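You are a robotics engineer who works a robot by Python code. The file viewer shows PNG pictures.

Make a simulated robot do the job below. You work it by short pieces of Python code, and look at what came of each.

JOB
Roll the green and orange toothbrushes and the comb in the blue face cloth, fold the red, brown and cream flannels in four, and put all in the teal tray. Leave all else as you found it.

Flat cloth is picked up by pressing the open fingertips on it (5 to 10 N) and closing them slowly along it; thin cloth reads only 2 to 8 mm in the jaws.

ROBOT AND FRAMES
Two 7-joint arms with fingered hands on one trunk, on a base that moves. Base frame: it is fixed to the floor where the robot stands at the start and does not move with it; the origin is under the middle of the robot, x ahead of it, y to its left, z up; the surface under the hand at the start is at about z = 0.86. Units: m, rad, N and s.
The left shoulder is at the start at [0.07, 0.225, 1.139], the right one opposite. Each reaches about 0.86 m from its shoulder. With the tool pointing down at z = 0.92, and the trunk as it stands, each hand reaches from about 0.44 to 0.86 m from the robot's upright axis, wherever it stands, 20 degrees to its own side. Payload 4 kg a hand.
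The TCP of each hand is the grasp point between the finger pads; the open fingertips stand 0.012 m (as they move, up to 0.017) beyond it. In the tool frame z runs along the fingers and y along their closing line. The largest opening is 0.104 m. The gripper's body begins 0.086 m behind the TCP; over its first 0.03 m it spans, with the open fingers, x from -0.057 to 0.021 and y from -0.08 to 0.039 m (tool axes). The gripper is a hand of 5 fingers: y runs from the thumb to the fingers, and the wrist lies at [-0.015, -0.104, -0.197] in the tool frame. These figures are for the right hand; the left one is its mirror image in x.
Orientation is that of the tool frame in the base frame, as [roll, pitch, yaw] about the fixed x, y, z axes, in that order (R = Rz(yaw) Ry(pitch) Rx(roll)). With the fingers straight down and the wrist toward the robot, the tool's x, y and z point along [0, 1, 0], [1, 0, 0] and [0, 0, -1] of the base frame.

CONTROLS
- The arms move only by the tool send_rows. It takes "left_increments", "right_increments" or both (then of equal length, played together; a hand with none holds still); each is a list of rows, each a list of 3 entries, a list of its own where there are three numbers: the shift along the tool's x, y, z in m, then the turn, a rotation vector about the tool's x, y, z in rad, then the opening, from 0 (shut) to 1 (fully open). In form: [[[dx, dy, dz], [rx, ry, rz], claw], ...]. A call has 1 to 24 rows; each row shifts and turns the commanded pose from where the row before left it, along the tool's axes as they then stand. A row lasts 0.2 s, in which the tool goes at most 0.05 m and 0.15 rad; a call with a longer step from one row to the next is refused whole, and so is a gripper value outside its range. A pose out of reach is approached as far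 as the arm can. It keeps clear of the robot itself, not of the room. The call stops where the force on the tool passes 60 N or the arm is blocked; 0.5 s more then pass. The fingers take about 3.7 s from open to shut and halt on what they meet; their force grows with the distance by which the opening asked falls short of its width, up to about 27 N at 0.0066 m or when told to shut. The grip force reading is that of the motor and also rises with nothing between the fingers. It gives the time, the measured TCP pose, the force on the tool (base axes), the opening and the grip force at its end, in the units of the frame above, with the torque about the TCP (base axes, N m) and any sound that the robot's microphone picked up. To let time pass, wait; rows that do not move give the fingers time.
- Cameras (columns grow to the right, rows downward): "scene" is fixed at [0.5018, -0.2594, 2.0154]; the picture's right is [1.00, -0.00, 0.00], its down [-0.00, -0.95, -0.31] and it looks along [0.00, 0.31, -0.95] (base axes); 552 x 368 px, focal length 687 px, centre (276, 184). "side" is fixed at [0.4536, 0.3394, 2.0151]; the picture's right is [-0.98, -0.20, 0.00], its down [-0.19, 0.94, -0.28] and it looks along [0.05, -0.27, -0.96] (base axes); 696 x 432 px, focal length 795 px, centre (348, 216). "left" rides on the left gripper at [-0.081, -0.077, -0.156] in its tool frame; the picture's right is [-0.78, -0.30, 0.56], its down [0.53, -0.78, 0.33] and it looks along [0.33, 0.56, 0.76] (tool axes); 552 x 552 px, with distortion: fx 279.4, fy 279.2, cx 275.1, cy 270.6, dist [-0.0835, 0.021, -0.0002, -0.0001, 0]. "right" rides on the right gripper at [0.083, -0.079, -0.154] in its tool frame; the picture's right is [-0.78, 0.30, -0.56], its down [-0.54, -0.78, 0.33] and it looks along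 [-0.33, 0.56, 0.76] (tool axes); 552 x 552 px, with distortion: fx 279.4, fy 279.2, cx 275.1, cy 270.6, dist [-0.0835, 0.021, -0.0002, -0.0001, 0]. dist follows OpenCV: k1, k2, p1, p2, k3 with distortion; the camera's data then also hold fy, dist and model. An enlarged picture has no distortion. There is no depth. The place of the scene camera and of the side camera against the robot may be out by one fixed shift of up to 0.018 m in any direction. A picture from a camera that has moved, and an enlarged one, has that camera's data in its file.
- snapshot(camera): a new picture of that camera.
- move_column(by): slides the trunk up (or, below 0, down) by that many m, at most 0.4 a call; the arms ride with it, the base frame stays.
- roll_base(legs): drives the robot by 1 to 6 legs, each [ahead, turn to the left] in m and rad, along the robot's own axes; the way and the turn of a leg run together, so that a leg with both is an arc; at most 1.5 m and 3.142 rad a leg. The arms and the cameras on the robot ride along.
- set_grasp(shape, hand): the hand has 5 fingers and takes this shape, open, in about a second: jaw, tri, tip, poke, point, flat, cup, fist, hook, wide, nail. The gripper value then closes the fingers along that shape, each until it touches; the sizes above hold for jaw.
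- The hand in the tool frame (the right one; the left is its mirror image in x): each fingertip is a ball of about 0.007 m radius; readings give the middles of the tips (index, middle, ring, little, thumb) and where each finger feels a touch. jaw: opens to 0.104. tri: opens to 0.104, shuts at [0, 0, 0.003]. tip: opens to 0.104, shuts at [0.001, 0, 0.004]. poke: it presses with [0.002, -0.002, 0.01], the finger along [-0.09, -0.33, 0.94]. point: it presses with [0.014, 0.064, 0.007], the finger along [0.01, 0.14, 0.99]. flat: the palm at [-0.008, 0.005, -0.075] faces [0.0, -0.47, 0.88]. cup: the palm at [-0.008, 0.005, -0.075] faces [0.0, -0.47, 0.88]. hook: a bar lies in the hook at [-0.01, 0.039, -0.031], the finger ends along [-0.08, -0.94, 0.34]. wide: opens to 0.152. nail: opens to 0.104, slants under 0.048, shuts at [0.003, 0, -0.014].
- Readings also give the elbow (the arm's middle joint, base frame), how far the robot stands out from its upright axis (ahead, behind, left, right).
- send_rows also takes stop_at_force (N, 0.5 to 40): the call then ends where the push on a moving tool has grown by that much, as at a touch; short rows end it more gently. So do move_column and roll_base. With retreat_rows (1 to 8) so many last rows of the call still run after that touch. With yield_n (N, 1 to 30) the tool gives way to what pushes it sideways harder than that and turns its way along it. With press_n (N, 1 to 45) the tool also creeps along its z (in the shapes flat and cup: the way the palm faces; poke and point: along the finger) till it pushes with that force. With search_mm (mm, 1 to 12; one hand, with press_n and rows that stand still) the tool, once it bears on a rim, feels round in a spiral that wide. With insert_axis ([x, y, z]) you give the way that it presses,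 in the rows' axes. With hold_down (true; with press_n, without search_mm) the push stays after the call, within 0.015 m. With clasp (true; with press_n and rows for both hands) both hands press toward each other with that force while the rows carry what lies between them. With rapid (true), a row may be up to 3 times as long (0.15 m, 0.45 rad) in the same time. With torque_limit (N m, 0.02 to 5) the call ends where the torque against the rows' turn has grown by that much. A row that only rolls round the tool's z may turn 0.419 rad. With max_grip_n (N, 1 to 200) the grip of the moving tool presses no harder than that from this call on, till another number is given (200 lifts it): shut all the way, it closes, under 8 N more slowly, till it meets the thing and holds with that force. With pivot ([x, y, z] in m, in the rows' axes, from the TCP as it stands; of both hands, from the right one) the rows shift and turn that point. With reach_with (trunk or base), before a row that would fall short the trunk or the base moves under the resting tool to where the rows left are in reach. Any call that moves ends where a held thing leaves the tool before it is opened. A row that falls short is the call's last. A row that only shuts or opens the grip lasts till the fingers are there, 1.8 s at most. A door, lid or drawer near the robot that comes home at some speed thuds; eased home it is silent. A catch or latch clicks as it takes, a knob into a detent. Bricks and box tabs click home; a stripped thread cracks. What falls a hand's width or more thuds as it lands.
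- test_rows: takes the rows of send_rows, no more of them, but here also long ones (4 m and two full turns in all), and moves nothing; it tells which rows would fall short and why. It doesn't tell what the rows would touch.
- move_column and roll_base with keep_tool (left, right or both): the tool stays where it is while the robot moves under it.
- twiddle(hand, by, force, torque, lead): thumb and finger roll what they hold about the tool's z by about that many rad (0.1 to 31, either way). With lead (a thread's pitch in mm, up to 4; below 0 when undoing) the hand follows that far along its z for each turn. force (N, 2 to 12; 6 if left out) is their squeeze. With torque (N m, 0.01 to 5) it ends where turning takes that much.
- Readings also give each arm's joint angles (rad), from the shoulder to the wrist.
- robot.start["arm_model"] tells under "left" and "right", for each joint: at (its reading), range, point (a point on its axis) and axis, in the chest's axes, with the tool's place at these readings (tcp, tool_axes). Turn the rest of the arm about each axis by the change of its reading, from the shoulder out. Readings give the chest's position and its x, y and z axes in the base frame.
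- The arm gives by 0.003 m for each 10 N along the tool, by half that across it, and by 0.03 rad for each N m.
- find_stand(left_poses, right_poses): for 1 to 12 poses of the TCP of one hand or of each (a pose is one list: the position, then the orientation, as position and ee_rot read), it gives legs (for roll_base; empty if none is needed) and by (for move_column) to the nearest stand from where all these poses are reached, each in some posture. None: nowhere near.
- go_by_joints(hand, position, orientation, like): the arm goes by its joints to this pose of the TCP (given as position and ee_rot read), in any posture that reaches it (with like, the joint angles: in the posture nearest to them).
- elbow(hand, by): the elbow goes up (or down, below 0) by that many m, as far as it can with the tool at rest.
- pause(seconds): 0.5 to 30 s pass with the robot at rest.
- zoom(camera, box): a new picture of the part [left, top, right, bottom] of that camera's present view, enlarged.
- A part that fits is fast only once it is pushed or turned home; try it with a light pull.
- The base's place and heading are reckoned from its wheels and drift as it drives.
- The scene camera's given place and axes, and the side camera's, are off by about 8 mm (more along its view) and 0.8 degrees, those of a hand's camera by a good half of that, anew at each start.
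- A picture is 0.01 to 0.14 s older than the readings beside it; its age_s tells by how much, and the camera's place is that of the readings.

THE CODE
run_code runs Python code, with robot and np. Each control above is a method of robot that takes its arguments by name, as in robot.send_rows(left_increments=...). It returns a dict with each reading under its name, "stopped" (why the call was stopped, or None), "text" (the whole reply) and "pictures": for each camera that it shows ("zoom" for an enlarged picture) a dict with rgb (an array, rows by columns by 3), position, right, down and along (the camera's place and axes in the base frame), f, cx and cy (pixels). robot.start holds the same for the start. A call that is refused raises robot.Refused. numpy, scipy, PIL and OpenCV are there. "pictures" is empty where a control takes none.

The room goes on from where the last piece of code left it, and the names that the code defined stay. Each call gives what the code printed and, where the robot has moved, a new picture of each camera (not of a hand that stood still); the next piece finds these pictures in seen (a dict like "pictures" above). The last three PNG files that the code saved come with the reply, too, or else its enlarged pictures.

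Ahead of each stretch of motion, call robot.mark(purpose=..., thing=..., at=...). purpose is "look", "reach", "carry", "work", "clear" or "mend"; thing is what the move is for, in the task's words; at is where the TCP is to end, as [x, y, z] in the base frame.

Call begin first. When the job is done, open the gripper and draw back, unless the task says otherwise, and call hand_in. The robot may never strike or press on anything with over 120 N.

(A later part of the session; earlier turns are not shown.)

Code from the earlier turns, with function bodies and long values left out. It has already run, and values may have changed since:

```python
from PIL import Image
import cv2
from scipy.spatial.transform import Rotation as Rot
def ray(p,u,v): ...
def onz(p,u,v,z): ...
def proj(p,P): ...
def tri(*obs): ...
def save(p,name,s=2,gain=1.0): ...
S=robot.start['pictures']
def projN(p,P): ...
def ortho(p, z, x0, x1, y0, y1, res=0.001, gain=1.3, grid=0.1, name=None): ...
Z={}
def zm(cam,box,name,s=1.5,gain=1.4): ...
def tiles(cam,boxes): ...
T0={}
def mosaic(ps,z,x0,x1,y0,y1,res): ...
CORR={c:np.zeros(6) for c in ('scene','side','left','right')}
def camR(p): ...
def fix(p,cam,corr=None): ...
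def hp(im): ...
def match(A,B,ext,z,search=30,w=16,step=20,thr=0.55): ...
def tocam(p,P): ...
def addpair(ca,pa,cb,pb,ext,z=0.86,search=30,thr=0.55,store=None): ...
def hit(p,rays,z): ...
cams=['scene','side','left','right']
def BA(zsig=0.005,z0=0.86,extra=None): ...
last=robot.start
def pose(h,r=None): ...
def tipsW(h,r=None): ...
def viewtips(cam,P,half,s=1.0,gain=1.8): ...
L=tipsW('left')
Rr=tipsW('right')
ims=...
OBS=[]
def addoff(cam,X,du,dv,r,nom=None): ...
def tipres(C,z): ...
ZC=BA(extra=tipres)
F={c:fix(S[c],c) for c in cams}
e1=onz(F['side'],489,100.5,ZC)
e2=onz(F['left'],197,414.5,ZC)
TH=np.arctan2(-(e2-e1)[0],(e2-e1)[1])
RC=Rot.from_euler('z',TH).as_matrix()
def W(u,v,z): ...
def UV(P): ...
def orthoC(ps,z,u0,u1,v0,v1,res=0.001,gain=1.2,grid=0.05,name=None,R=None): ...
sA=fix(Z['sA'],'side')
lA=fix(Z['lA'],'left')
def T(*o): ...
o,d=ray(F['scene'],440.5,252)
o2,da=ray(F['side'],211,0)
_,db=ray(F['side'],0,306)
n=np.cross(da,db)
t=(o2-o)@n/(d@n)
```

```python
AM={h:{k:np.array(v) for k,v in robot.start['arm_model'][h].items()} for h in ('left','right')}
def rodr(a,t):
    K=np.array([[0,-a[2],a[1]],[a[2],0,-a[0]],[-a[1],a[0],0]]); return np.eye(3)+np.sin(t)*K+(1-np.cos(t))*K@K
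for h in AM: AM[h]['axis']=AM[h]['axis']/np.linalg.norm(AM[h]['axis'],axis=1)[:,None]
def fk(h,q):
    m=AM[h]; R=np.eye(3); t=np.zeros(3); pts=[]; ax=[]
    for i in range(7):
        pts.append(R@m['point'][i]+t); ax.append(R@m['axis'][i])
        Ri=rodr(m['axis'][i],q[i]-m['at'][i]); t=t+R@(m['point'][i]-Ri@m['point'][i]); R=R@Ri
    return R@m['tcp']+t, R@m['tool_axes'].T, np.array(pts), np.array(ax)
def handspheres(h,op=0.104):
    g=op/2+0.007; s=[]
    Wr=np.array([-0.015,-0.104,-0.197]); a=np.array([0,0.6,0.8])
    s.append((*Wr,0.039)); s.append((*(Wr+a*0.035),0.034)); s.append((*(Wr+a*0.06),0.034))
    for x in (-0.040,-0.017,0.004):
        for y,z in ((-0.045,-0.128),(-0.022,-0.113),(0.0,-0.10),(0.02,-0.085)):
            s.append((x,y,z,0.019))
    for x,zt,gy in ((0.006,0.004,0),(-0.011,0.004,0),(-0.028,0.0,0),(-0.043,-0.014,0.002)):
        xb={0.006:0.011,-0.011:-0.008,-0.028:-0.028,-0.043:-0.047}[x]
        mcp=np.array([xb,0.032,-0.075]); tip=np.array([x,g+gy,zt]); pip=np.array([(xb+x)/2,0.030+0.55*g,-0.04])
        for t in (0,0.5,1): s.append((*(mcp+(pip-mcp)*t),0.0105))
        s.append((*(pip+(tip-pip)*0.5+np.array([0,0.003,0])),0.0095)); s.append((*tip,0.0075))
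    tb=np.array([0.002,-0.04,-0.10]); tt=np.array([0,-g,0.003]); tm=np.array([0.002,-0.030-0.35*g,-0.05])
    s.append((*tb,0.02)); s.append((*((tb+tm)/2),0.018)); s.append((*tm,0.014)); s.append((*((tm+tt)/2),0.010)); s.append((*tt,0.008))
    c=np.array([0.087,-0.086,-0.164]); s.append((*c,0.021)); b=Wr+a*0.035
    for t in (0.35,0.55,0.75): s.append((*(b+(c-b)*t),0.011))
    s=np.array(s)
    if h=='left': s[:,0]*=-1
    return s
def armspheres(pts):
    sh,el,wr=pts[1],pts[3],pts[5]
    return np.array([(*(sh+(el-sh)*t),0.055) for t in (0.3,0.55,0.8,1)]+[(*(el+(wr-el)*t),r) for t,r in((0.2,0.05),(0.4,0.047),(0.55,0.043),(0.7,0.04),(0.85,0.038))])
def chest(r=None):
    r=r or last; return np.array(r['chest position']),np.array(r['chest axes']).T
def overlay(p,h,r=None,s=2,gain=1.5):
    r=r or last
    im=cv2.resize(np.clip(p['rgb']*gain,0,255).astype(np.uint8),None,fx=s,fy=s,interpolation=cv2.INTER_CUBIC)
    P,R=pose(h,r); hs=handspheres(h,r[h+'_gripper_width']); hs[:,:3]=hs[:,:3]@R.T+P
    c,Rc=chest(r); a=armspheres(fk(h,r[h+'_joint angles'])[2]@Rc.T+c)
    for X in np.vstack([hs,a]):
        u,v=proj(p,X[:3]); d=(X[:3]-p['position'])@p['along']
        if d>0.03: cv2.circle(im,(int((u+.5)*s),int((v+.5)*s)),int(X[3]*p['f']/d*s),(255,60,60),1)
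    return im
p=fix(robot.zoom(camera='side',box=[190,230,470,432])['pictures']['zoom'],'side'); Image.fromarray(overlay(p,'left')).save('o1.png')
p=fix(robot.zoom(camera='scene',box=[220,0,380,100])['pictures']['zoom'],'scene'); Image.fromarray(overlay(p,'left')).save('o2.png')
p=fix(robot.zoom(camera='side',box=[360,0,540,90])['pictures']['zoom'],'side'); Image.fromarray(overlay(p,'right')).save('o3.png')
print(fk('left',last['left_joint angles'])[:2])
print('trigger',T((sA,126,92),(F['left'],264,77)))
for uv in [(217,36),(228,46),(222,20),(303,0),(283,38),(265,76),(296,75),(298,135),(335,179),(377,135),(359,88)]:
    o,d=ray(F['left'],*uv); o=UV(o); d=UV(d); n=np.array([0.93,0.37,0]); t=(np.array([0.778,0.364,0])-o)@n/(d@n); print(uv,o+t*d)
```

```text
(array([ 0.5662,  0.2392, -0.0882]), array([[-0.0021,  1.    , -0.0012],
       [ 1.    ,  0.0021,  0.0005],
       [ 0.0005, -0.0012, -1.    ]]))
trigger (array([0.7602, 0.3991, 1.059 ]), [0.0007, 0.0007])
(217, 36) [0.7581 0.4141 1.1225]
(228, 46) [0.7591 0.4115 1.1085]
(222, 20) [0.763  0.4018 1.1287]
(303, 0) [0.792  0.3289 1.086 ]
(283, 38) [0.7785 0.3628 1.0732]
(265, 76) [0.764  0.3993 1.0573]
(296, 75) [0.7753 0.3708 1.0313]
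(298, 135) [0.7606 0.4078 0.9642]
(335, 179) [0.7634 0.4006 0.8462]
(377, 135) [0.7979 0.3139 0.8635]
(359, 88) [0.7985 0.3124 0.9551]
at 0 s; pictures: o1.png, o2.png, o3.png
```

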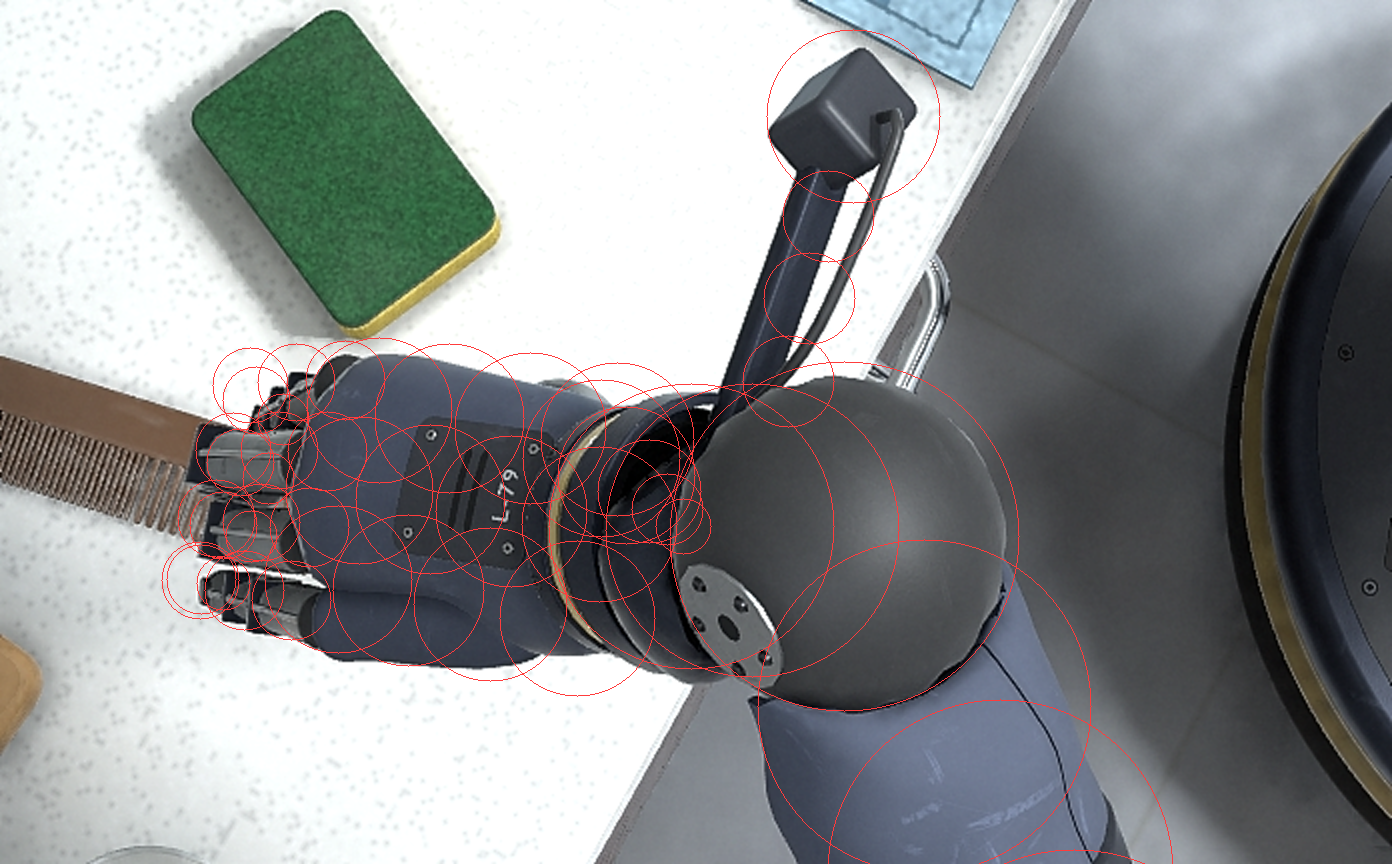

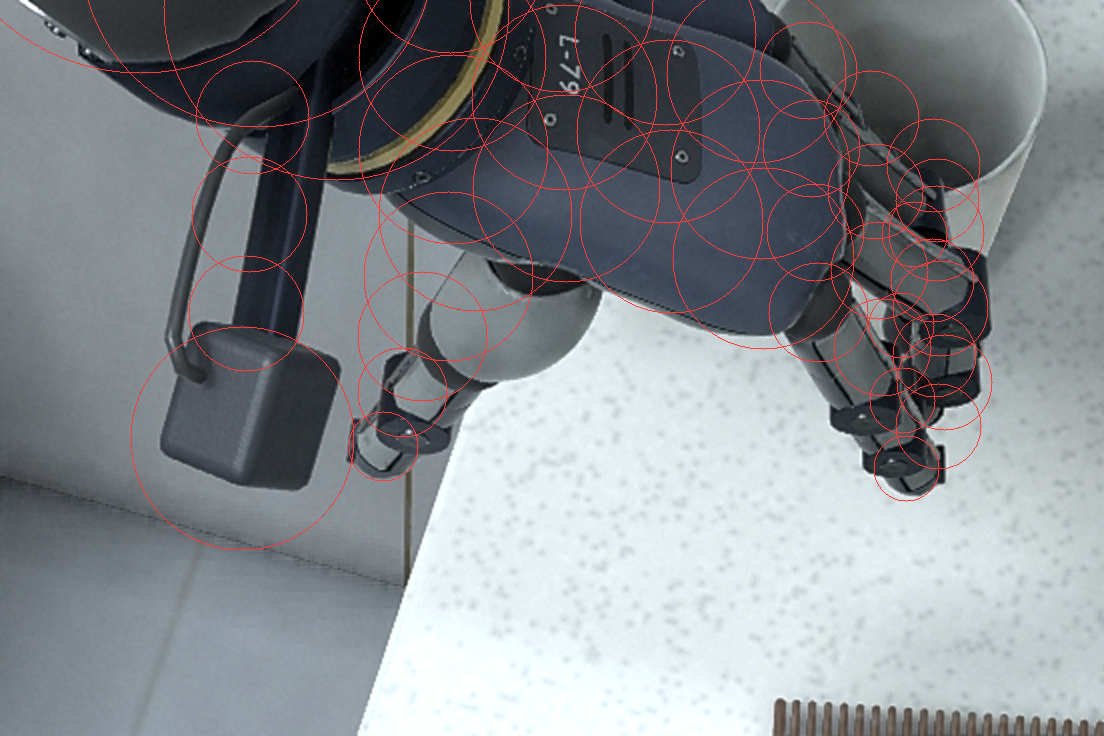

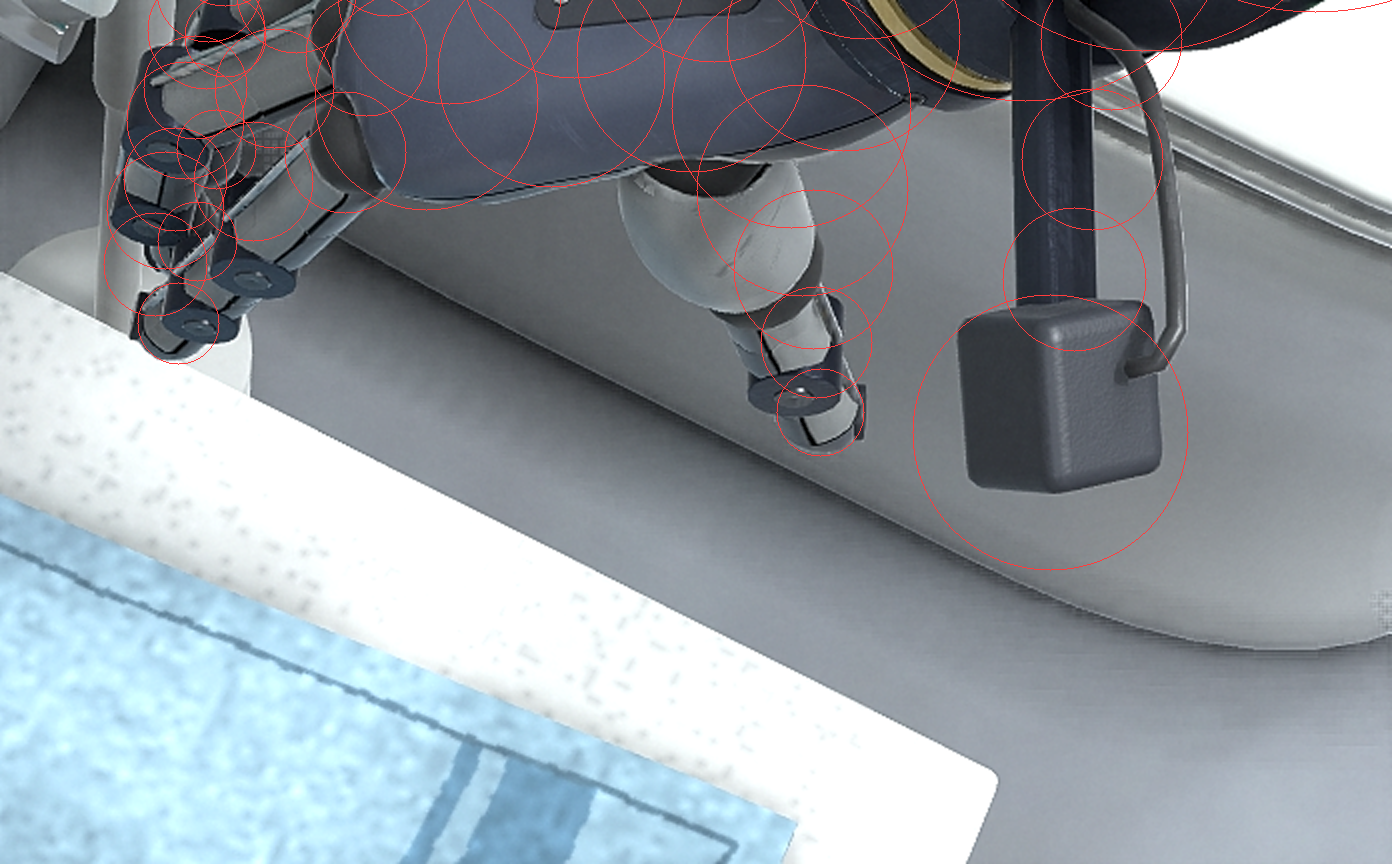

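```python
def sbox(P,c,hs,yaw=0,r=0):
    q=P-np.array(c)
    if yaw: q=q@Rot.from_euler('z',yaw).as_matrix()
    q=np.abs(q)-(np.array(hs)-r); return np.linalg.norm(np.maximum(q,0),axis=-1)+np.minimum(q.max(-1),0)-r
def scyl(P,c,rad,z0,z1):
    a=np.linalg.norm(P[...,:2]-np.array(c),axis=-1)-rad; b=np.maximum(z0-P[...,2],P[...,2]-z1)
    return np.minimum(np.maximum(a,b),0)+np.hypot(np.maximum(a,0),np.maximum(b,0))
def obst(P):
    d={}
    d['wall']=0.88-P[...,0]; d['lwall']=0.697-P[...,1]
    d['cab']=sbox(P,(0.79,0.36,1.6),(0.104,0.26,0.332)); d['knob']=sbox(P,(0.67,0.36,1.40),(0.02,0.09,0.06))
    d['mw']=np.minimum(np.minimum(sbox(P,(0.69,0.57,0.92),(0.037,0.042,0.095),0,0.022),scyl(P,(0.69,0.569),0.020,0.9,1.074)),scyl(P,(0.69,0.569),0.029,0.9,1.024))
    d['spray']=np.minimum.reduce([sbox(P,(0.782,0.362,0.90),(0.028,0.055,0.095),0.38,0.022),scyl(P,(0.779,0.363),0.019,0.9,1.1),sbox(P,(0.78,0.362,0.98),(0.022,0.034,0.05),0.38,0.02),sbox(P,(0.775,0.372,1.108),(0.014,0.05,0.026),0.38,0.006),sbox(P,(0.762,0.398,1.08),(0.007,0.01,0.025),0.38,0.004)])
    d['wcup']=scyl(P,(0.49,0.565),0.045,0.8,0.965); d['bcup']=scyl(P,(0.81,-0.04),0.04,0.8,0.96)
    d['sponge']=sbox(P,(0.588,0.322,0.86),(0.054,0.038,0.03),-0.36,0.005); d['nbrush']=sbox(P,(0.60,0.555,0.86),(0.02,0.052,0.03))
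    return d
R0=np.array([[0,1,0],[1,0,0],[0,0,-1.]])
def ORI(yaw=0,pitch=0,roll=0):
    # counter frame; yaw about z; pitch>0: fingers point forward; roll>0: wrist leans to the right (degrees)
    return Rot.from_euler('z',yaw,degrees=True).as_matrix()@Rot.from_euler('x',roll,degrees=True).as_matrix()@Rot.from_euler('y',-pitch,degrees=True).as_matrix()@R0
def clear(h,P,R,op,extra=None):
    hs=handspheres(h,op); C=hs[:,:3]@R.T+P; rad=hs[:,3]
    if extra is not None: C=np.vstack([C,extra[:,:3]]); rad=np.r_[rad,extra[:,3]]
    d={k:float((v-rad).min()) for k,v in obst(C).items()}; return d,float((C[:,2]-rad).min()-ZC)
ob=np.array([0.836,0.585,0.861]); od=np.array([0.247,0.969,0])
res=[]
for s in (-0.02,-0.03,-0.04,-0.05):
  for yaw in (-14,-7,0,7):
    for pitch in (-20,-10,0,10,20):
      for roll in (0,10,20,30,40,50,60):
        P=ob+od*s; P[2]=ZC+0.011; R=ORI(yaw,pitch,roll)
        d,low=clear('left',P,R,0.03); k=min(d,key=d.get)
        res.append((d[k],s,yaw,pitch,roll,k,round(low,4),(P+R@np.array([0.015,-0.104,-0.197])).round(3)))
res.sort(key=lambda t:-t[0])
for s in (-0.02,-0.03,-0.04,-0.05):
    for r in [r for r in res if r[1]==s][:6]: print(r)
    print('  pitch0:',[r for r in res if r[1]==s and r[3]==0][:2])
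```

```text
(0.012559746397940061, -0.02, 0, 20, 60, 'wall', -0.023, array([0.666, 0.444, 0.955]))
(0.009292253531495829, -0.02, -14, 10, 60, 'wall', -0.0121, array([0.663, 0.458, 0.968]))
(0.009149025908074211, -0.02, 0, 20, 50, 'mw', -0.0036, array([0.666, 0.461, 0.975]))
(0.007886676874659557, -0.02, 7, 20, 40, 'wall', -0.0049, array([0.677, 0.461, 0.992]))
(0.007301979048202616, -0.02, -7, 20, 60, 'mw', -0.023, array([0.652, 0.465, 0.955]))
(0.00723345238571955, -0.02, 7, 20, 50, 'wall', -0.0036, array([0.68 , 0.441, 0.975]))
  pitch0: [(0.0005277275656280864, -0.02, -14, 0, 60, 'wall', -0.0037, array([0.691, 0.433, 0.979])), (-0.0018745384760614457, -0.02, -7, 0, 60, 'spray', -0.0037, array([0.708, 0.416, 0.979]))]
(0.01698866917390702, -0.03, -7, 20, 60, 'mw', -0.023, array([0.65 , 0.455, 0.955]))
(0.015029746397940033, -0.03, 0, 20, 50, 'wall', -0.0036, array([0.663, 0.451, 0.975]))
(0.015029746397940033, -0.03, 0, 20, 60, 'wall', -0.023, array([0.663, 0.434, 0.955]))
(0.0117622535314958, -0.03, -14, 10, 60, 'wall', -0.0121, array([0.661, 0.448, 0.968]))
(0.01035667687465953, -0.03, 7, 20, 40, 'wall', -0.0049, array([0.675, 0.452, 0.992]))
(0.009703452385719522, -0.03, 7, 20, 50, 'wall', -0.0036, array([0.678, 0.432, 0.975]))
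  pitch0: [(0.0029977275656280587, -0.03, -14, 0, 60, 'wall', -0.0037, array([0.688, 0.423, 0.979])), (0.00047576901034735754, -0.03, -14, 0, 50, 'wall', -0.0037, array([0.694, 0.444, 1.005]))]
(0.020021276185171195, -0.04, -7, 20, 60, 'wall', -0.023, array([0.647, 0.445, 0.955]))
(0.017499746397940004, -0.04, 0, 20, 50, 'wall', -0.0036, array([0.661, 0.441, 0.975]))
(0.017499746397940004, -0.04, 0, 20, 60, 'wall', -0.023, array([0.661, 0.424, 0.955]))
(0.014232253531495773, -0.04, -14, 10, 60, 'wall', -0.0121, array([0.659, 0.439, 0.968]))
(0.012966371885152213, -0.04, -7, 20, 50, 'mw', -0.0036, array([0.649, 0.462, 0.975]))
(0.012826676874659501, -0.04, 7, 20, 40, 'wall', -0.0049, array([0.673, 0.442, 0.992]))
  pitch0: [(0.005467727565628031, -0.04, -14, 0, 60, 'wall', -0.0037, array([0.686, 0.413, 0.979])), (0.0029457690103473298, -0.04, -14, 0, 50, 'wall', -0.0037, array([0.691, 0.434, 1.005]))]
(0.02222875895662185, -0.05, -7, 20, 60, 'spray', -0.023, array([0.645, 0.436, 0.955]))
(0.021490873820959995, -0.05, -7, 20, 50, 'wall', -0.0036, array([0.647, 0.453, 0.975]))
(0.020496461266744932, -0.05, -14, 20, 60, 'mw', -0.023, array([0.634, 0.458, 0.955]))
(0.019969746397939976, -0.05, 0, 20, 50, 'wall', -0.0036, array([0.659, 0.432, 0.975]))
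(0.018873675490318573, -0.05, 0, 20, 40, 'mw', -0.0049, array([0.659, 0.452, 0.992]))
(0.016702253531495743, -0.05, -14, 10, 60, 'wall', -0.0121, array([0.656, 0.429, 0.968]))
  pitch0: [(0.005415769010347302, -0.05, -14, 0, 50, 'wall', -0.0037, array([0.689, 0.425, 1.005])), (0.002996171174965598, -0.05, -7, 0, 40, 'wall', -0.0034, array([0.706, 0.435, 1.028]))]
at 0 s; pictures: none, as the robot has not moved
```

```python
def swivel_ik(h,P,R,psis):
    # P,R in chest frame; psi: elbow angle round the shoulder-wrist line, 0 = straight down, +90 = outward
    m=AM[h]; Sh=m['point'][1]; E0=m['point'][3]; W0=m['point'][5]; Rt0=m['tool_axes'].T
    U_,_,Vt=np.linalg.svd(Rt0); Rt0=U_@Vt
    wl=Rt0.T@(W0-m['tcp']); Wr=P+R@wl; l1=np.linalg.norm(E0-Sh); l2=np.linalg.norm(W0-E0); d=np.linalg.norm(Wr-Sh)
    if d>l1+l2-0.002 or d<0.2: return [],d
    n=(Wr-Sh)/d; a=(l1*l1-l2*l2+d*d)/(2*d); rr=np.sqrt(l1*l1-a*a)
    dn=np.array([0,0,-1.])+n*n[2]; dn/=np.linalg.norm(dn); sg=1 if h=='left' else -1; out=sg*np.cross(n,dn)
    def frame(u,f):
        x=u/np.linalg.norm(u); z=np.cross(u,f); z/=np.linalg.norm(z); return np.array([x,np.cross(z,x),z]).T
    sols=[]; b0=np.arccos((E0-Sh)@(W0-E0)/l1/l2)
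    for psi in psis:
        E=Sh+n*a+rr*(np.cos(np.radians(psi))*dn+np.sin(np.radians(psi))*out)
        R3=frame(E-Sh,Wr-E)@frame(E0-Sh,W0-E0).T; b=np.arccos(np.clip((E-Sh)@(Wr-E)/l1/l2,-1,1))
        q=m['at'].copy(); q[3]+=b-b0; ok=True
        def solve3(idx,Rg):
            ax=m['axis'][idx]; best=None
            A,B,C=ax; t=Rg@C
            # Paden-Kahan 2: rot(A,t1) rot(B,t2) C = t
            ab=A@B; al=(ab*(B@C)-A@t)/(ab*ab-1); be=(ab*(A@t)-B@C)/(ab*ab-1); cr=np.cross(A,B)
            g2=(1-al*al-be*be-2*al*be*ab)/(cr@cr)
            if g2<0: g2=0
            def ang(w,u,v):
                u=u-w*(w@u); v=v-w*(w@v); return np.arctan2(w@np.cross(u,v),u@v)
            for s in (1,-1):
                c=al*A+be*B+s*np.sqrt(g2)*cr; t2=ang(B,C,c); t1=ang(A,c,t)
                Rr=(rodr(A,t1)@rodr(B,t2)).T@Rg; t3=ang(C,B,Rr@B)
                qq=m['at'][idx]+np.array([t1,t2,t3]); mid=m['range'][idx].mean(1); qq=(qq-mid+np.pi)%(2*np.pi)-np.pi+mid
                mg=np.minimum(qq-m['range'][idx][:,0],m['range'][idx][:,1]-qq).min()
                same=np.sign(qq[1]-(-np.pi/2 if idx[0]==0 else 0))==np.sign(m['at'][idx][1]-(-np.pi/2 if idx[0]==0 else 0))
                sc=mg+(10 if (idx[0]==4 and qq[1]<0) else 0)
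                if best is None or sc>best[0]: best=(sc,qq,mg)
            return best[1]
        q[:3]=solve3([0,1,2],R3); R4=R3@rodr(m['axis'][3],q[3]-m['at'][3])
        q[4:]=solve3([4,5,6],R4.T@R@Rt0.T)
        mg=np.minimum(q-m['range'][:,0],m['range'][:,1]-q)
        sols.append((psi,q,mg.min(),int(mg.argmin()),E,Wr))
    return sols,d
def reach(h,P,R,stand,dz=0,psis=range(0,140,10)):
    # P,R in counter frame; stand=(u,v,heading deg)
    Rb=Rot.from_euler('z',stand[2],degrees=True).as_matrix(); c=np.array([stand[0],stand[1],1.1385+dz])
    s,d=swivel_ik(h,Rb.T@(np.array(P)-c),Rb.T@R,psis)
    return [(psi,q,mg,j,Rb@E+c,Rb@Wr+c) for psi,q,mg,j,E,Wr in s],d
def rep(h,P,R,stand,dz=0,tag=''):
    s,d=reach(h,P,R,stand,dz); ok=[x for x in s if x[2]>0.03]
    if not ok: print(tag,'NO d=%.2f'%d, (max([(round(x[2],2),x[0],x[3]) for x in s]) if s else '')); return
    b=max(ok,key=lambda x:x[2]); print(tag,'d=%.2f psi %d..%d best %d margin %.2f j%d'%(d,ok[0][0],ok[-1][0],b[0],b[2],b[3]+1),b[1].round(2),b[4].round(2))
# check
P,R=pose('left'); s,d=reach('left',UV(P),RC.T@R,(0,0,17.48),0,[60,70,73,80]); 
for x in s: print(x[0],x[1],RC@x[4])
for st,dz in [((0.08,0.08,0),0),((0.05,0.05,10),0),((0.0,0.0,17.5),0),((0.05,0.1,0),0.15),((-0.08,0.06,3),0.15),((0.0,0.06,3),0.25)]:
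    print('--',st,dz)
    rep('left',ob+od*-0.04,ORI(0,20,50),st,dz,'orange')
    rep('left',(0.48,0.02,0.87),ORI(18,20,50),st,dz,'orange put')
    rep('left',(0.59,0.435,0.865),ORI(-78,0,0),st,dz,'comb')
    rep('right',(0.77,0.16,0.865),ORI(7,0,0),st,dz,'green R')
    rep('right',(0.48,0.05,0.865),ORI(3,0,0),st,dz,'green put')
    for pt in (20,-30,-60,-90,-110):
        rep('left',(0.52,0.125,0.89),Rot.from_euler('y',-pt,degrees=True).as_matrix()@ORI(0,0,-18),st,dz,'roll %d'%pt)
```

```text
60 [ 1.2532  0.8191 -0.7882  1.8878  0.9926 -1.7242  0.7699] [0.2982 0.4564 1.0784]
70 [ 1.4188  0.9041 -1.0223  1.8878  1.0962 -1.5986  0.8432] [0.2864 0.4737 1.116 ]
73 [ 1.4777  0.9241 -1.1013  1.8878  1.1253 -1.5596  0.8625] [0.2829 0.4776 1.1279]
80 [ 1.6299  0.959  -1.3     1.8878  1.1907 -1.4664  0.9034] [0.2745 0.484  1.1561]
-- (0.08, 0.08, 0) 0
orange d=0.56 psi 0..130 best 70 margin 1.14 j4 [ 0.94  0.75 -0.99  1.17 -0.02 -0.8   0.35] [0.36 0.52 1.  ]
orange put NO d=0.51 (np.float64(-0.1), 0, 1)
comb d=0.50 psi 30..130 best 90 margin 0.79 j5 [ 1.25  1.2  -1.37  1.48  2.07 -1.19 -1.24] [0.28 0.61 1.1 ]
green R d=0.59 psi 10..130 best 90 margin 0.35 j2 [ 1.45 -0.05 -1.63  0.91  0.97 -1.06  1.02] [ 0.48 -0.11  1.1 ]
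green put d=0.30 psi 0..130 best 80 margin 0.20 j4 [ 1.27  0.46 -1.59  2.31  0.62 -1.75  1.7 ] [ 0.44 -0.27  1.05]
roll 20 d=0.26 psi 0..130 best 90 margin 0.08 j4 [ 1.33  0.7  -1.83  2.43  0.09 -1.44  1.98] [0.41 0.5  1.07]
roll -30 d=0.39 psi 40..130 best 90 margin 0.54 j4 [ 1.5   0.67 -1.6   1.97  1.41 -1.24  1.49] [0.42 0.49 1.12]
roll -60 d=0.49 psi 50..130 best 100 margin 0.65 j6 [ 1.59  0.5  -1.8   1.52  2.06 -1.35  1.15] [0.45 0.45 1.14]
roll -90 d=0.58 psi 80..130 best 110 margin 0.28 j6 [ 1.5   0.26 -1.97  1.    2.51 -1.73  0.93] [0.47 0.37 1.11]
roll -110 NO d=0.62 (np.float64(-0.07), 130, 4)
-- (0.05, 0.05, 10) 0
orange d=0.63 psi 0..130 best 110 margin 0.54 j4 [ 1.39  0.35 -1.92  0.57  0.33 -0.46  0.71] [0.37 0.43 1.07]
orange put NO d=0.52 (np.float64(-0.07), 20, 5)
comb d=0.57 psi 20..120 best 90 margin 0.71 j6 [ 1.4   0.81 -1.51  1.08  2.14 -1.3  -1.4 ] [0.27 0.55 1.1 ]
green R d=0.59 psi 0..130 best 90 margin 0.50 j2 [ 1.45  0.1  -1.61  0.91  0.96 -1.07  1.04] [ 0.48 -0.11  1.1 ]
green put d=0.30 psi 0..130 best 80 margin 0.21 j4 [ 1.25  0.57 -1.55  2.3   0.63 -1.78  1.75] [ 0.46 -0.27  1.05]
roll 20 d=0.31 psi 0..130 best 0 margin 0.26 j4 [ 0.12 -0.06 -0.46  2.25  0.   -1.35  0.34] [0.14 0.27 0.81]
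roll -30 d=0.45 psi 30..130 best 100 margin 0.78 j3 [ 1.65  0.44 -1.78  1.71  1.61 -1.09  1.26] [0.36 0.46 1.16]
roll -60 d=0.56 psi 50..130 best 110 margin 0.60 j2 [ 1.65  0.2  -1.95  1.16  2.24 -1.4   0.88] [0.39 0.39 1.16]
roll -90 NO d=0.65 
roll -110 NO d=0.69 
-- (0.0, 0.0, 17.5) 0
orange NO d=0.71 
orange put NO d=0.54 (np.float64(-0.03), 40, 5)
comb NO d=0.66 
green R d=0.63 psi 0..130 best 90 margin 0.40 j2 [ 1.45 -0.   -1.6   0.5   1.06 -0.98  0.86] [ 0.44 -0.08  1.1 ]
green put d=0.34 psi 0..130 best 90 margin 0.36 j4 [ 1.43  0.59 -1.69  2.16  0.74 -1.65  1.84] [ 0.45 -0.27  1.1 ]
roll 20 d=0.38 psi 0..130 best 20 margin 0.51 j4 [ 0.42  0.13 -0.59  2.    0.25 -1.23  0.51] [0.13 0.31 0.85]
roll -30 d=0.52 psi 20..130 best 90 margin 0.68 j2 [ 1.51  0.28 -1.6   1.35  1.61 -1.24  0.93] [0.28 0.4  1.12]
roll -60 d=0.63 psi 40..130 best 100 margin 0.26 j2 [ 1.51 -0.14 -1.77  0.47  2.07 -1.71  0.54] [0.33 0.27 1.11]
roll -90 NO d=0.72 
roll -110 NO d=0.76 
-- (0.05, 0.1, 0) 0.15
orange d=0.64 psi 0..130 best 10 margin 0.26 j4 [ 0.89  0.19 -0.04  0.29 -1.43 -0.26  0.73] [0.38 0.39 1.1 ]
orange put NO d=0.60 (np.float64(-0.05), 50, 1)
comb d=0.56 psi 0..130 best 80 margin 0.86 j6 [ 0.81  0.9  -1.02  1.15  1.85 -1.14 -1.42] [0.29 0.57 1.15]
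green R NO d=0.65 
green put d=0.38 psi 0..130 best 10 margin 0.50 j4 [ 0.05  0.14 -0.65  2.02 -0.23 -1.44  0.6 ] [ 0.15 -0.16  0.96]
roll 20 d=0.38 psi 0..120 best 40 margin 0.50 j4 [ 0.25  0.5  -1.    2.01 -0.32 -1.01  1.33] [0.2  0.47 1.  ]
roll -30 d=0.46 psi 0..130 best 80 margin 0.85 j4 [ 1.09  0.53 -1.52  1.67  1.11 -1.14  1.35] [0.38 0.47 1.15]
roll -60 d=0.56 psi 20..130 best 100 margin 0.70 j2 [ 1.31  0.3  -1.85  1.11  1.97 -1.23  0.93] [0.43 0.4  1.2 ]
roll -90 NO d=0.67 
roll -110 NO d=0.72 
-- (-0.08, 0.06, 3) 0.15
orange NO d=0.77 
orange put NO d=0.64 
comb NO d=0.69 
green R NO d=0.76 
green put d=0.48 psi 0..130 best 80 margin 0.80 j6 [ 1.06  0.4  -1.6   1.59  0.43 -1.21  1.44] [ 0.28 -0.26  1.14]
roll 20 d=0.47 psi 0..130 best 70 margin 0.90 j4 [ 0.81  0.53 -1.36  1.62 -0.05 -0.77  1.57] [0.19 0.45 1.09]
roll -30 d=0.58 psi 0..130 best 90 margin 0.68 j2 [ 1.27  0.28 -1.64  1.    1.52 -1.02  0.83] [0.28 0.38 1.19]
roll -60 NO d=0.69 
roll -90 NO d=0.79 
roll -110 NO d=0.84 
-- (0.0, 0.06, 3) 0.25
orange NO d=0.75 
orange put NO d=0.66 
comb NO d=0.67 
green R NO d=0.73 
green put d=0.48 psi 0..130 best 70 margin 0.79 j2 [ 0.77  0.39 -1.59  1.58  0.12 -1.19  1.55] [ 0.3  -0.26  1.16]
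roll 20 d=0.48 psi 0..130 best 70 margin 0.94 j4 [ 0.61  0.54 -1.47  1.58 -0.45 -0.75  1.88] [0.22 0.45 1.15]
roll -30 d=0.55 psi 0..130 best 80 margin 0.77 j2 [ 0.98  0.37 -1.52  1.19  1.18 -0.94  0.98] [0.31 0.4  1.21]
roll -60 NO d=0.66 
roll -90 NO d=0.76 
roll -110 NO d=0.82
at 0 s; pictures: none, as the robot has not moved
```

```python
def Rx(a): return Rot.from_euler('x',a,degrees=True).as_matrix()
def Ry(a): return Rot.from_euler('y',a,degrees=True).as_matrix()
def Rz(a): return Rot.from_euler('z',a,degrees=True).as_matrix()
def GO(yaw,el,roll): return Rz(yaw)@Ry(-el)@Rx(roll)@R0   # closing line: yaw, elevation; roll about it
stA=(0.088,0.018,6)
def best(h,P,R,st,dz=0):
    s,d=reach(h,P,R,st,dz,range(0,130,10))
    if not s: return None
    b=max(s,key=lambda x:x[2]); return (round(float(b[2]),2),b[0],'j%d'%(b[3]+1))
for s in (-0.035,-0.05):
  for el in (5,12,20):
    for roll in (25,35,45,55):
      for yaw in (-14,-8):
        P=ob+od*s; P[2]=ZC+0.011; R=GO(yaw,el,roll); d,low=clear('left',P,R,0.028)
        Pp=np.array([0.585,0.064+s-0.002,0.872])
        if min(d.values())>0.006: print(s,el,roll,yaw,{k:round(d[k],3) for k in('wall','mw','spray')},round(low,3),best('left',P,R,stA),[best('left',Pp,GO(3.5,e2,roll),stA) for e2 in (el,0,-15)])
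```

```text
-0.035 5 45 -14 {'wall': 0.006, 'mw': 0.02, 'spray': 0.025} -0.002 (0.81, 90, 'j4') [(0.08, 110, 'j6'), (0.12, 110, 'j6'), (0.14, 110, 'j2')]
-0.035 5 55 -14 {'wall': 0.009, 'mw': 0.037, 'spray': 0.023} -0.002 (0.85, 60, 'j4') [(-0.01, 20, 'j6'), (0.02, 110, 'j6'), (0.05, 110, 'j2')]
-0.035 5 55 -8 {'wall': 0.007, 'mw': 0.049, 'spray': 0.007} -0.002 (0.78, 60, 'j4') [(-0.01, 20, 'j6'), (0.02, 110, 'j6'), (0.05, 110, 'j2')]
-0.035 12 45 -14 {'wall': 0.014, 'mw': 0.014, 'spray': 0.03} -0.003 (0.89, 50, 'j4') [(0.06, 120, 'j2'), (0.12, 110, 'j6'), (0.14, 110, 'j2')]
-0.035 12 45 -8 {'wall': 0.011, 'mw': 0.026, 'spray': 0.013} -0.003 (0.86, 50, 'j4') [(0.06, 120, 'j2'), (0.12, 110, 'j6'), (0.14, 110, 'j2')]
-0.035 12 55 -14 {'wall': 0.015, 'mw': 0.032, 'spray': 0.025} -0.006 (0.91, 50, 'j4') [(0.02, 20, 'j2'), (0.02, 110, 'j6'), (0.05, 110, 'j2')]
-0.035 12 55 -8 {'wall': 0.01, 'mw': 0.043, 'spray': 0.008} -0.006 (0.85, 70, 'j4') [(0.02, 20, 'j2'), (0.02, 110, 'j6'), (0.05, 110, 'j2')]
-0.035 20 45 -14 {'wall': 0.019, 'mw': 0.007, 'spray': 0.034} -0.006 (0.95, 70, 'j4') [(0.09, 20, 'j6'), (0.12, 110, 'j6'), (0.14, 110, 'j2')]
-0.035 20 45 -8 {'wall': 0.016, 'mw': 0.017, 'spray': 0.017} -0.006 (0.92, 90, 'j4') [(0.09, 20, 'j6'), (0.12, 110, 'j6'), (0.14, 110, 'j2')]
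-0.035 20 55 -14 {'wall': 0.018, 'mw': 0.024, 'spray': 0.024} -0.018 (0.94, 50, 'j4') [(0.04, 20, 'j2'), (0.02, 110, 'j6'), (0.05, 110, 'j2')]
-0.035 20 55 -8 {'wall': 0.014, 'mw': 0.036, 'spray': 0.008} -0.018 (0.89, 50, 'j4') [(0.04, 20, 'j2'), (0.02, 110, 'j6'), (0.05, 110, 'j2')]
-0.05 5 35 -14 {'wall': 0.007, 'mw': 0.014, 'spray': 0.028} -0.001 (0.79, 100, 'j4') [(0.18, 110, 'j2'), (0.18, 110, 'j2'), (0.21, 100, 'j6')]
-0.05 5 35 -8 {'wall': 0.008, 'mw': 0.025, 'spray': 0.013} -0.001 (0.77, 40, 'j4') [(0.18, 110, 'j2'), (0.18, 110, 'j2'), (0.21, 100, 'j6')]
-0.05 5 45 -14 {'wall': 0.01, 'mw': 0.033, 'spray': 0.027} -0.002 (0.88, 60, 'j4') [(0.08, 110, 'j2'), (0.09, 110, 'j2'), (0.11, 100, 'j6')]
-0.05 5 45 -8 {'wall': 0.01, 'mw': 0.045, 'spray': 0.014} -0.002 (0.83, 80, 'j4') [(0.08, 110, 'j2'), (0.09, 110, 'j2'), (0.11, 100, 'j6')]
-0.05 5 55 -14 {'wall': 0.012, 'mw': 0.047, 'spray': 0.013} -0.002 (0.92, 90, 'j4') [(-0.01, 110, 'j2'), (-0.0, 110, 'j2'), (0.03, 100, 'j6')]
-0.05 12 35 -14 {'wall': 0.015, 'mw': 0.007, 'spray': 0.037} -0.004 (0.89, 80, 'j4') [(0.13, 110, 'j6'), (0.18, 110, 'j2'), (0.21, 100, 'j6')]
-0.05 12 35 -8 {'wall': 0.016, 'mw': 0.019, 'spray': 0.021} -0.004 (0.88, 70, 'j4') [(0.13, 110, 'j6'), (0.18, 110, 'j2'), (0.21, 100, 'j6')]
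-0.05 12 45 -14 {'wall': 0.018, 'mw': 0.027, 'spray': 0.03} -0.003 (0.95, 50, 'j4') [(0.03, 20, 'j2'), (0.09, 110, 'j2'), (0.11, 100, 'j6')]
-0.05 12 45 -8 {'wall': 0.015, 'mw': 0.037, 'spray': 0.019} -0.003 (0.92, 50, 'j4') [(0.03, 20, 'j2'), (0.09, 110, 'j2'), (0.11, 100, 'j6')]
-0.05 12 55 -14 {'wall': 0.019, 'mw': 0.043, 'spray': 0.017} -0.006 (0.97, 60, 'j4') [(-0.02, 20, 'j2'), (-0.0, 110, 'j2'), (0.03, 100, 'j6')]
-0.05 12 55 -8 {'wall': 0.014, 'mw': 0.05, 'spray': 0.006} -0.006 (0.91, 60, 'j4') [(-0.02, 20, 'j2'), (-0.0, 110, 'j2'), (0.03, 100, 'j6')]
-0.05 20 35 -8 {'wall': 0.021, 'mw': 0.009, 'spray': 0.029} -0.006 (0.97, 60, 'j4') [(0.12, 20, 'j2'), (0.18, 110, 'j2'), (0.21, 100, 'j6')]
-0.05 20 45 -14 {'wall': 0.022, 'mw': 0.018, 'spray': 0.034} -0.006 (1.01, 60, 'j4') [(0.06, 20, 'j2'), (0.09, 110, 'j2'), (0.11, 100, 'j6')]
-0.05 20 45 -8 {'wall': 0.02, 'mw': 0.028, 'spray': 0.023} -0.006 (0.98, 60, 'j4') [(0.06, 20, 'j2'), (0.09, 110, 'j2'), (0.11, 100, 'j6')]
-0.05 20 55 -14 {'wall': 0.022, 'mw': 0.036, 'spray': 0.021} -0.018 (1.0, 80, 'j4') [(-0.01, 20, 'j2'), (-0.0, 110, 'j2'), (0.03, 100, 'j6')]
-0.05 20 55 -8 {'wall': 0.018, 'mw': 0.048, 'spray': 0.013} -0.018 (0.95, 60, 'j4') [(-0.01, 20, 'j2'), (-0.0, 110, 'j2'), (0.03, 100, 'j6')]
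at 0 s; pictures: none, as the robot has not moved
```

```python
for st,dz in [((0.088,0.018,6),0),((0.088,0.018,6),0.1),((0.09,0.02,10),0.05)]:
    print('--',st,dz)
    rep('left',ob+od*-0.045,GO(-14,12,42),st,dz,'orange')
    rep('left',(0.50,0.10,0.87),GO(-86.5,5,42),st,dz,'orange put')
    rep('left',(0.58,0.433,0.865),GO(-78,0,0),st,dz,'comb')
    rep('left',(0.55,0.1,0.88),GO(-86,0,0),st,dz,'comb put')
    rep('right',(0.768,0.15,0.865),GO(7,0,0),st,dz,'green R')
    rep('right',(0.55,0.08,0.865),GO(93,0,0),st,dz,'green put')
    for v in (0.17,0.07,-0.04,0.22):
        for (ul,ur) in ((0.64,0.46),(0.46,0.64)):
            print(v,ul,'L',[best('left',(ul,v,0.87),Rx(a)@GO(-72,0,0),st,dz) for a in (-40,0,40)],'R',[best('right',(ur,v,0.87),Rx(a)@GO(78,0,0),st,dz) for a in (-40,0,40)])
```

```text
-- (0.088, 0.018, 6) 0
orange d=0.59 psi 0..130 best 50 margin 0.91 j4 [ 0.94  0.57 -0.65  0.94  0.25 -0.66 -0.16] [0.35 0.44 0.98]
orange put d=0.27 psi 0..130 best 0 margin 0.12 j4 [-0.03  0.01 -0.27  2.4   0.54 -1.49 -1.36] [0.15 0.25 0.81]
comb d=0.53 psi 30..120 best 90 margin 0.71 j6 [ 1.31  1.1  -1.42  1.31  2.12 -1.29 -1.39] [0.26 0.55 1.1 ]
comb put d=0.43 psi 20..130 best 70 margin 0.72 j4 [ 1.13  0.61 -1.19  1.8   1.57 -1.2  -0.55] [0.37 0.45 1.03]
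green R d=0.59 psi 10..130 best 90 margin 0.39 j2 [ 1.45 -0.01 -1.63  0.96  0.93 -1.12  1.13] [ 0.5  -0.14  1.1 ]
green put d=0.43 psi 0..130 best 60 margin 0.73 j4 [ 1.    0.46 -1.07  1.78  1.34 -1.26 -0.39] [ 0.45 -0.3   0.98]
0.17 0.64 L [(0.79, 50, 'j5'), (0.98, 90, 'j3'), (0.66, 100, 'j6')] R [(0.24, 80, 'j2'), (0.53, 70, 'j4'), (0.46, 60, 'j4')]
0.17 0.46 L [(0.52, 40, 'j4'), (0.28, 40, 'j4'), (0.35, 90, 'j4')] R [(0.1, 90, 'j2'), (0.62, 90, 'j2'), (0.79, 60, 'j2')]
0.07 0.64 L [(0.86, 50, 'j2'), (0.86, 90, 'j2'), (0.47, 90, 'j2')] R [(0.52, 100, 'j2'), (0.31, 30, 'j4'), (0.34, 10, 'j4')]
0.07 0.46 L [(0.44, 50, 'j4'), (0.31, 40, 'j4'), (0.54, 100, 'j4')] R [(0.47, 90, 'j2'), (0.91, 90, 'j2'), (0.92, 50, 'j2')]
-0.04 0.64 L [(0.73, 60, 'j2'), (0.58, 90, 'j2'), (0.13, 90, 'j2')] R [(0.38, 90, 'j4'), (0.17, 40, 'j4'), (0.34, 10, 'j4')]
-0.04 0.46 L [(0.47, 40, 'j4'), (0.46, 80, 'j4'), (0.28, 80, 'j2')] R [(0.62, 100, 'j6'), (0.85, 70, 'j4'), (0.87, 50, 'j5')]
0.22 0.64 L [(0.71, 50, 'j6'), (0.94, 90, 'j5'), (0.68, 100, 'j6')] R [(0.08, 80, 'j2'), (0.54, 80, 'j2'), (0.56, 50, 'j4')]
0.22 0.46 L [(0.59, 70, 'j4'), (0.31, 40, 'j4'), (0.29, 80, 'j4')] R [None, (0.47, 90, 'j2'), (0.68, 60, 'j2')]
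-- (0.088, 0.018, 6) 0.1
orange d=0.62 psi 0..130 best 0 margin 0.59 j4 [ 0.84  0.2   0.18  0.63 -0.06 -0.39 -0.76] [0.38 0.34 1.04]
orange put d=0.33 psi 0..120 best 0 margin 0.32 j4 [-0.21  0.06 -0.26  2.2   0.6  -1.16 -1.57] [0.08 0.26 0.91]
comb d=0.55 psi 10..130 best 90 margin 0.80 j6 [ 1.04  1.01 -1.29  1.18  2.05 -1.2  -1.53] [0.27 0.53 1.15]
comb put d=0.46 psi 0..130 best 80 margin 0.83 j4 [ 1.11  0.61 -1.45  1.69  1.57 -0.93 -0.68] [0.37 0.45 1.12]
green R d=0.61 psi 0..130 best 80 margin 0.32 j2 [ 1.23 -0.08 -1.55  0.77  0.72 -0.99  1.09] [ 0.48 -0.12  1.13]
green put d=0.46 psi 0..130 best 70 margin 0.85 j4 [ 0.98  0.49 -1.33  1.66  1.34 -0.98 -0.5 ] [ 0.45 -0.31  1.07]
0.17 0.64 L [(0.76, 50, 'j5'), (1.01, 80, 'j2'), (0.7, 90, 'j6')] R [(0.24, 70, 'j2'), (0.66, 70, 'j4'), (0.7, 40, 'j4')]
0.17 0.46 L [(0.75, 50, 'j4'), (0.41, 40, 'j4'), (0.46, 90, 'j4')] R [(0.01, 80, 'j2'), (0.58, 80, 'j2'), (0.67, 50, 'j2')]
0.07 0.64 L [(0.77, 50, 'j2'), (0.81, 90, 'j2'), (0.44, 80, 'j2')] R [(0.51, 90, 'j2'), (0.44, 20, 'j4'), (0.59, 40, 'j4')]
0.07 0.46 L [(0.67, 70, 'j4'), (0.44, 20, 'j4'), (0.55, 90, 'j6')] R [(0.44, 80, 'j2'), (0.86, 90, 'j2'), (0.83, 50, 'j5')]
-0.04 0.64 L [(0.61, 50, 'j2'), (0.54, 80, 'j2'), (0.08, 80, 'j2')] R [(0.48, 90, 'j4'), (0.31, 40, 'j4'), (0.58, 20, 'j4')]
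-0.04 0.46 L [(0.7, 40, 'j4'), (0.59, 40, 'j4'), (0.29, 70, 'j2')] R [(0.72, 100, 'j3'), (0.97, 70, 'j4'), (0.86, 40, 'j6')]
0.22 0.64 L [(0.68, 50, 'j6'), (1.04, 80, 'j6'), (0.73, 100, 'j3')] R [(0.07, 70, 'j2'), (0.54, 70, 'j2'), (0.79, 60, 'j4')]
0.22 0.46 L [(0.77, 60, 'j5'), (0.44, 40, 'j4'), (0.4, 100, 'j4')] R [None, (0.43, 80, 'j2'), (0.56, 50, 'j2')]
-- (0.09, 0.02, 10) 0.05
orange d=0.61 psi 0..130 best 70 margin 0.68 j4 [ 1.09  0.49 -1.11  0.71  0.28 -0.47  0.16] [0.36 0.44 1.06]
orange put d=0.31 psi 0..130 best 80 margin 0.25 j4 [ 0.98  0.79 -1.6   2.26  0.26 -0.69 -0.04] [0.28 0.51 1.05]
comb d=0.55 psi 20..130 best 90 margin 0.76 j6 [ 1.23  0.95 -1.42  1.21  2.09 -1.25 -1.46] [0.27 0.54 1.12]
comb put d=0.45 psi 0..130 best 70 margin 0.82 j4 [ 1.08  0.51 -1.26  1.69  1.53 -1.13 -0.64] [0.36 0.44 1.05]
green R d=0.58 psi 0..130 best 80 margin 0.50 j2 [ 1.29  0.09 -1.5   1.03  0.72 -1.15  1.15] [ 0.51 -0.15  1.1 ]
green put d=0.43 psi 0..130 best 60 margin 0.70 j4 [ 0.86  0.55 -1.05  1.81  1.27 -1.19 -0.43] [ 0.45 -0.3   1.01]
0.17 0.64 L [(0.77, 50, 'j5'), (0.94, 90, 'j2'), (0.62, 90, 'j2')] R [(0.33, 80, 'j2'), (0.51, 40, 'j4'), (0.51, 10, 'j4')]
0.17 0.46 L [(0.66, 40, 'j4'), (0.38, 40, 'j4'), (0.45, 90, 'j4')] R [(0.23, 80, 'j2'), (0.72, 90, 'j2'), (0.8, 60, 'j5')]
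0.07 0.64 L [(0.74, 50, 'j2'), (0.73, 90, 'j2'), (0.35, 80, 'j2')] R [(0.58, 100, 'j2'), (0.3, 40, 'j4'), (0.4, 0, 'j4')]
0.07 0.46 L [(0.59, 30, 'j4'), (0.41, 40, 'j4'), (0.49, 100, 'j2')] R [(0.56, 100, 'j2'), (0.93, 80, 'j4'), (0.94, 50, 'j5')]
-0.04 0.64 L [(0.6, 60, 'j2'), (0.46, 80, 'j2'), (-0.02, 80, 'j2')] R [(0.35, 90, 'j4'), (0.17, 20, 'j4'), (0.41, 10, 'j4')]
-0.04 0.46 L [(0.62, 40, 'j4'), (0.57, 70, 'j4'), (0.2, 70, 'j2')] R [(0.68, 100, 'j6'), (0.82, 70, 'j4'), (0.86, 50, 'j5')]
0.22 0.64 L [(0.69, 50, 'j6'), (0.98, 80, 'j6'), (0.72, 100, 'j2')] R [(0.17, 80, 'j2'), (0.63, 80, 'j2'), (0.6, 20, 'j4')]
0.22 0.46 L [(0.73, 50, 'j4'), (0.41, 40, 'j4'), (0.39, 100, 'j4')] R [(-0.06, 80, 'j2'), (0.57, 80, 'j2'), (0.74, 60, 'j2')]
at 0 s; pictures: none, as the robot has not moved
```

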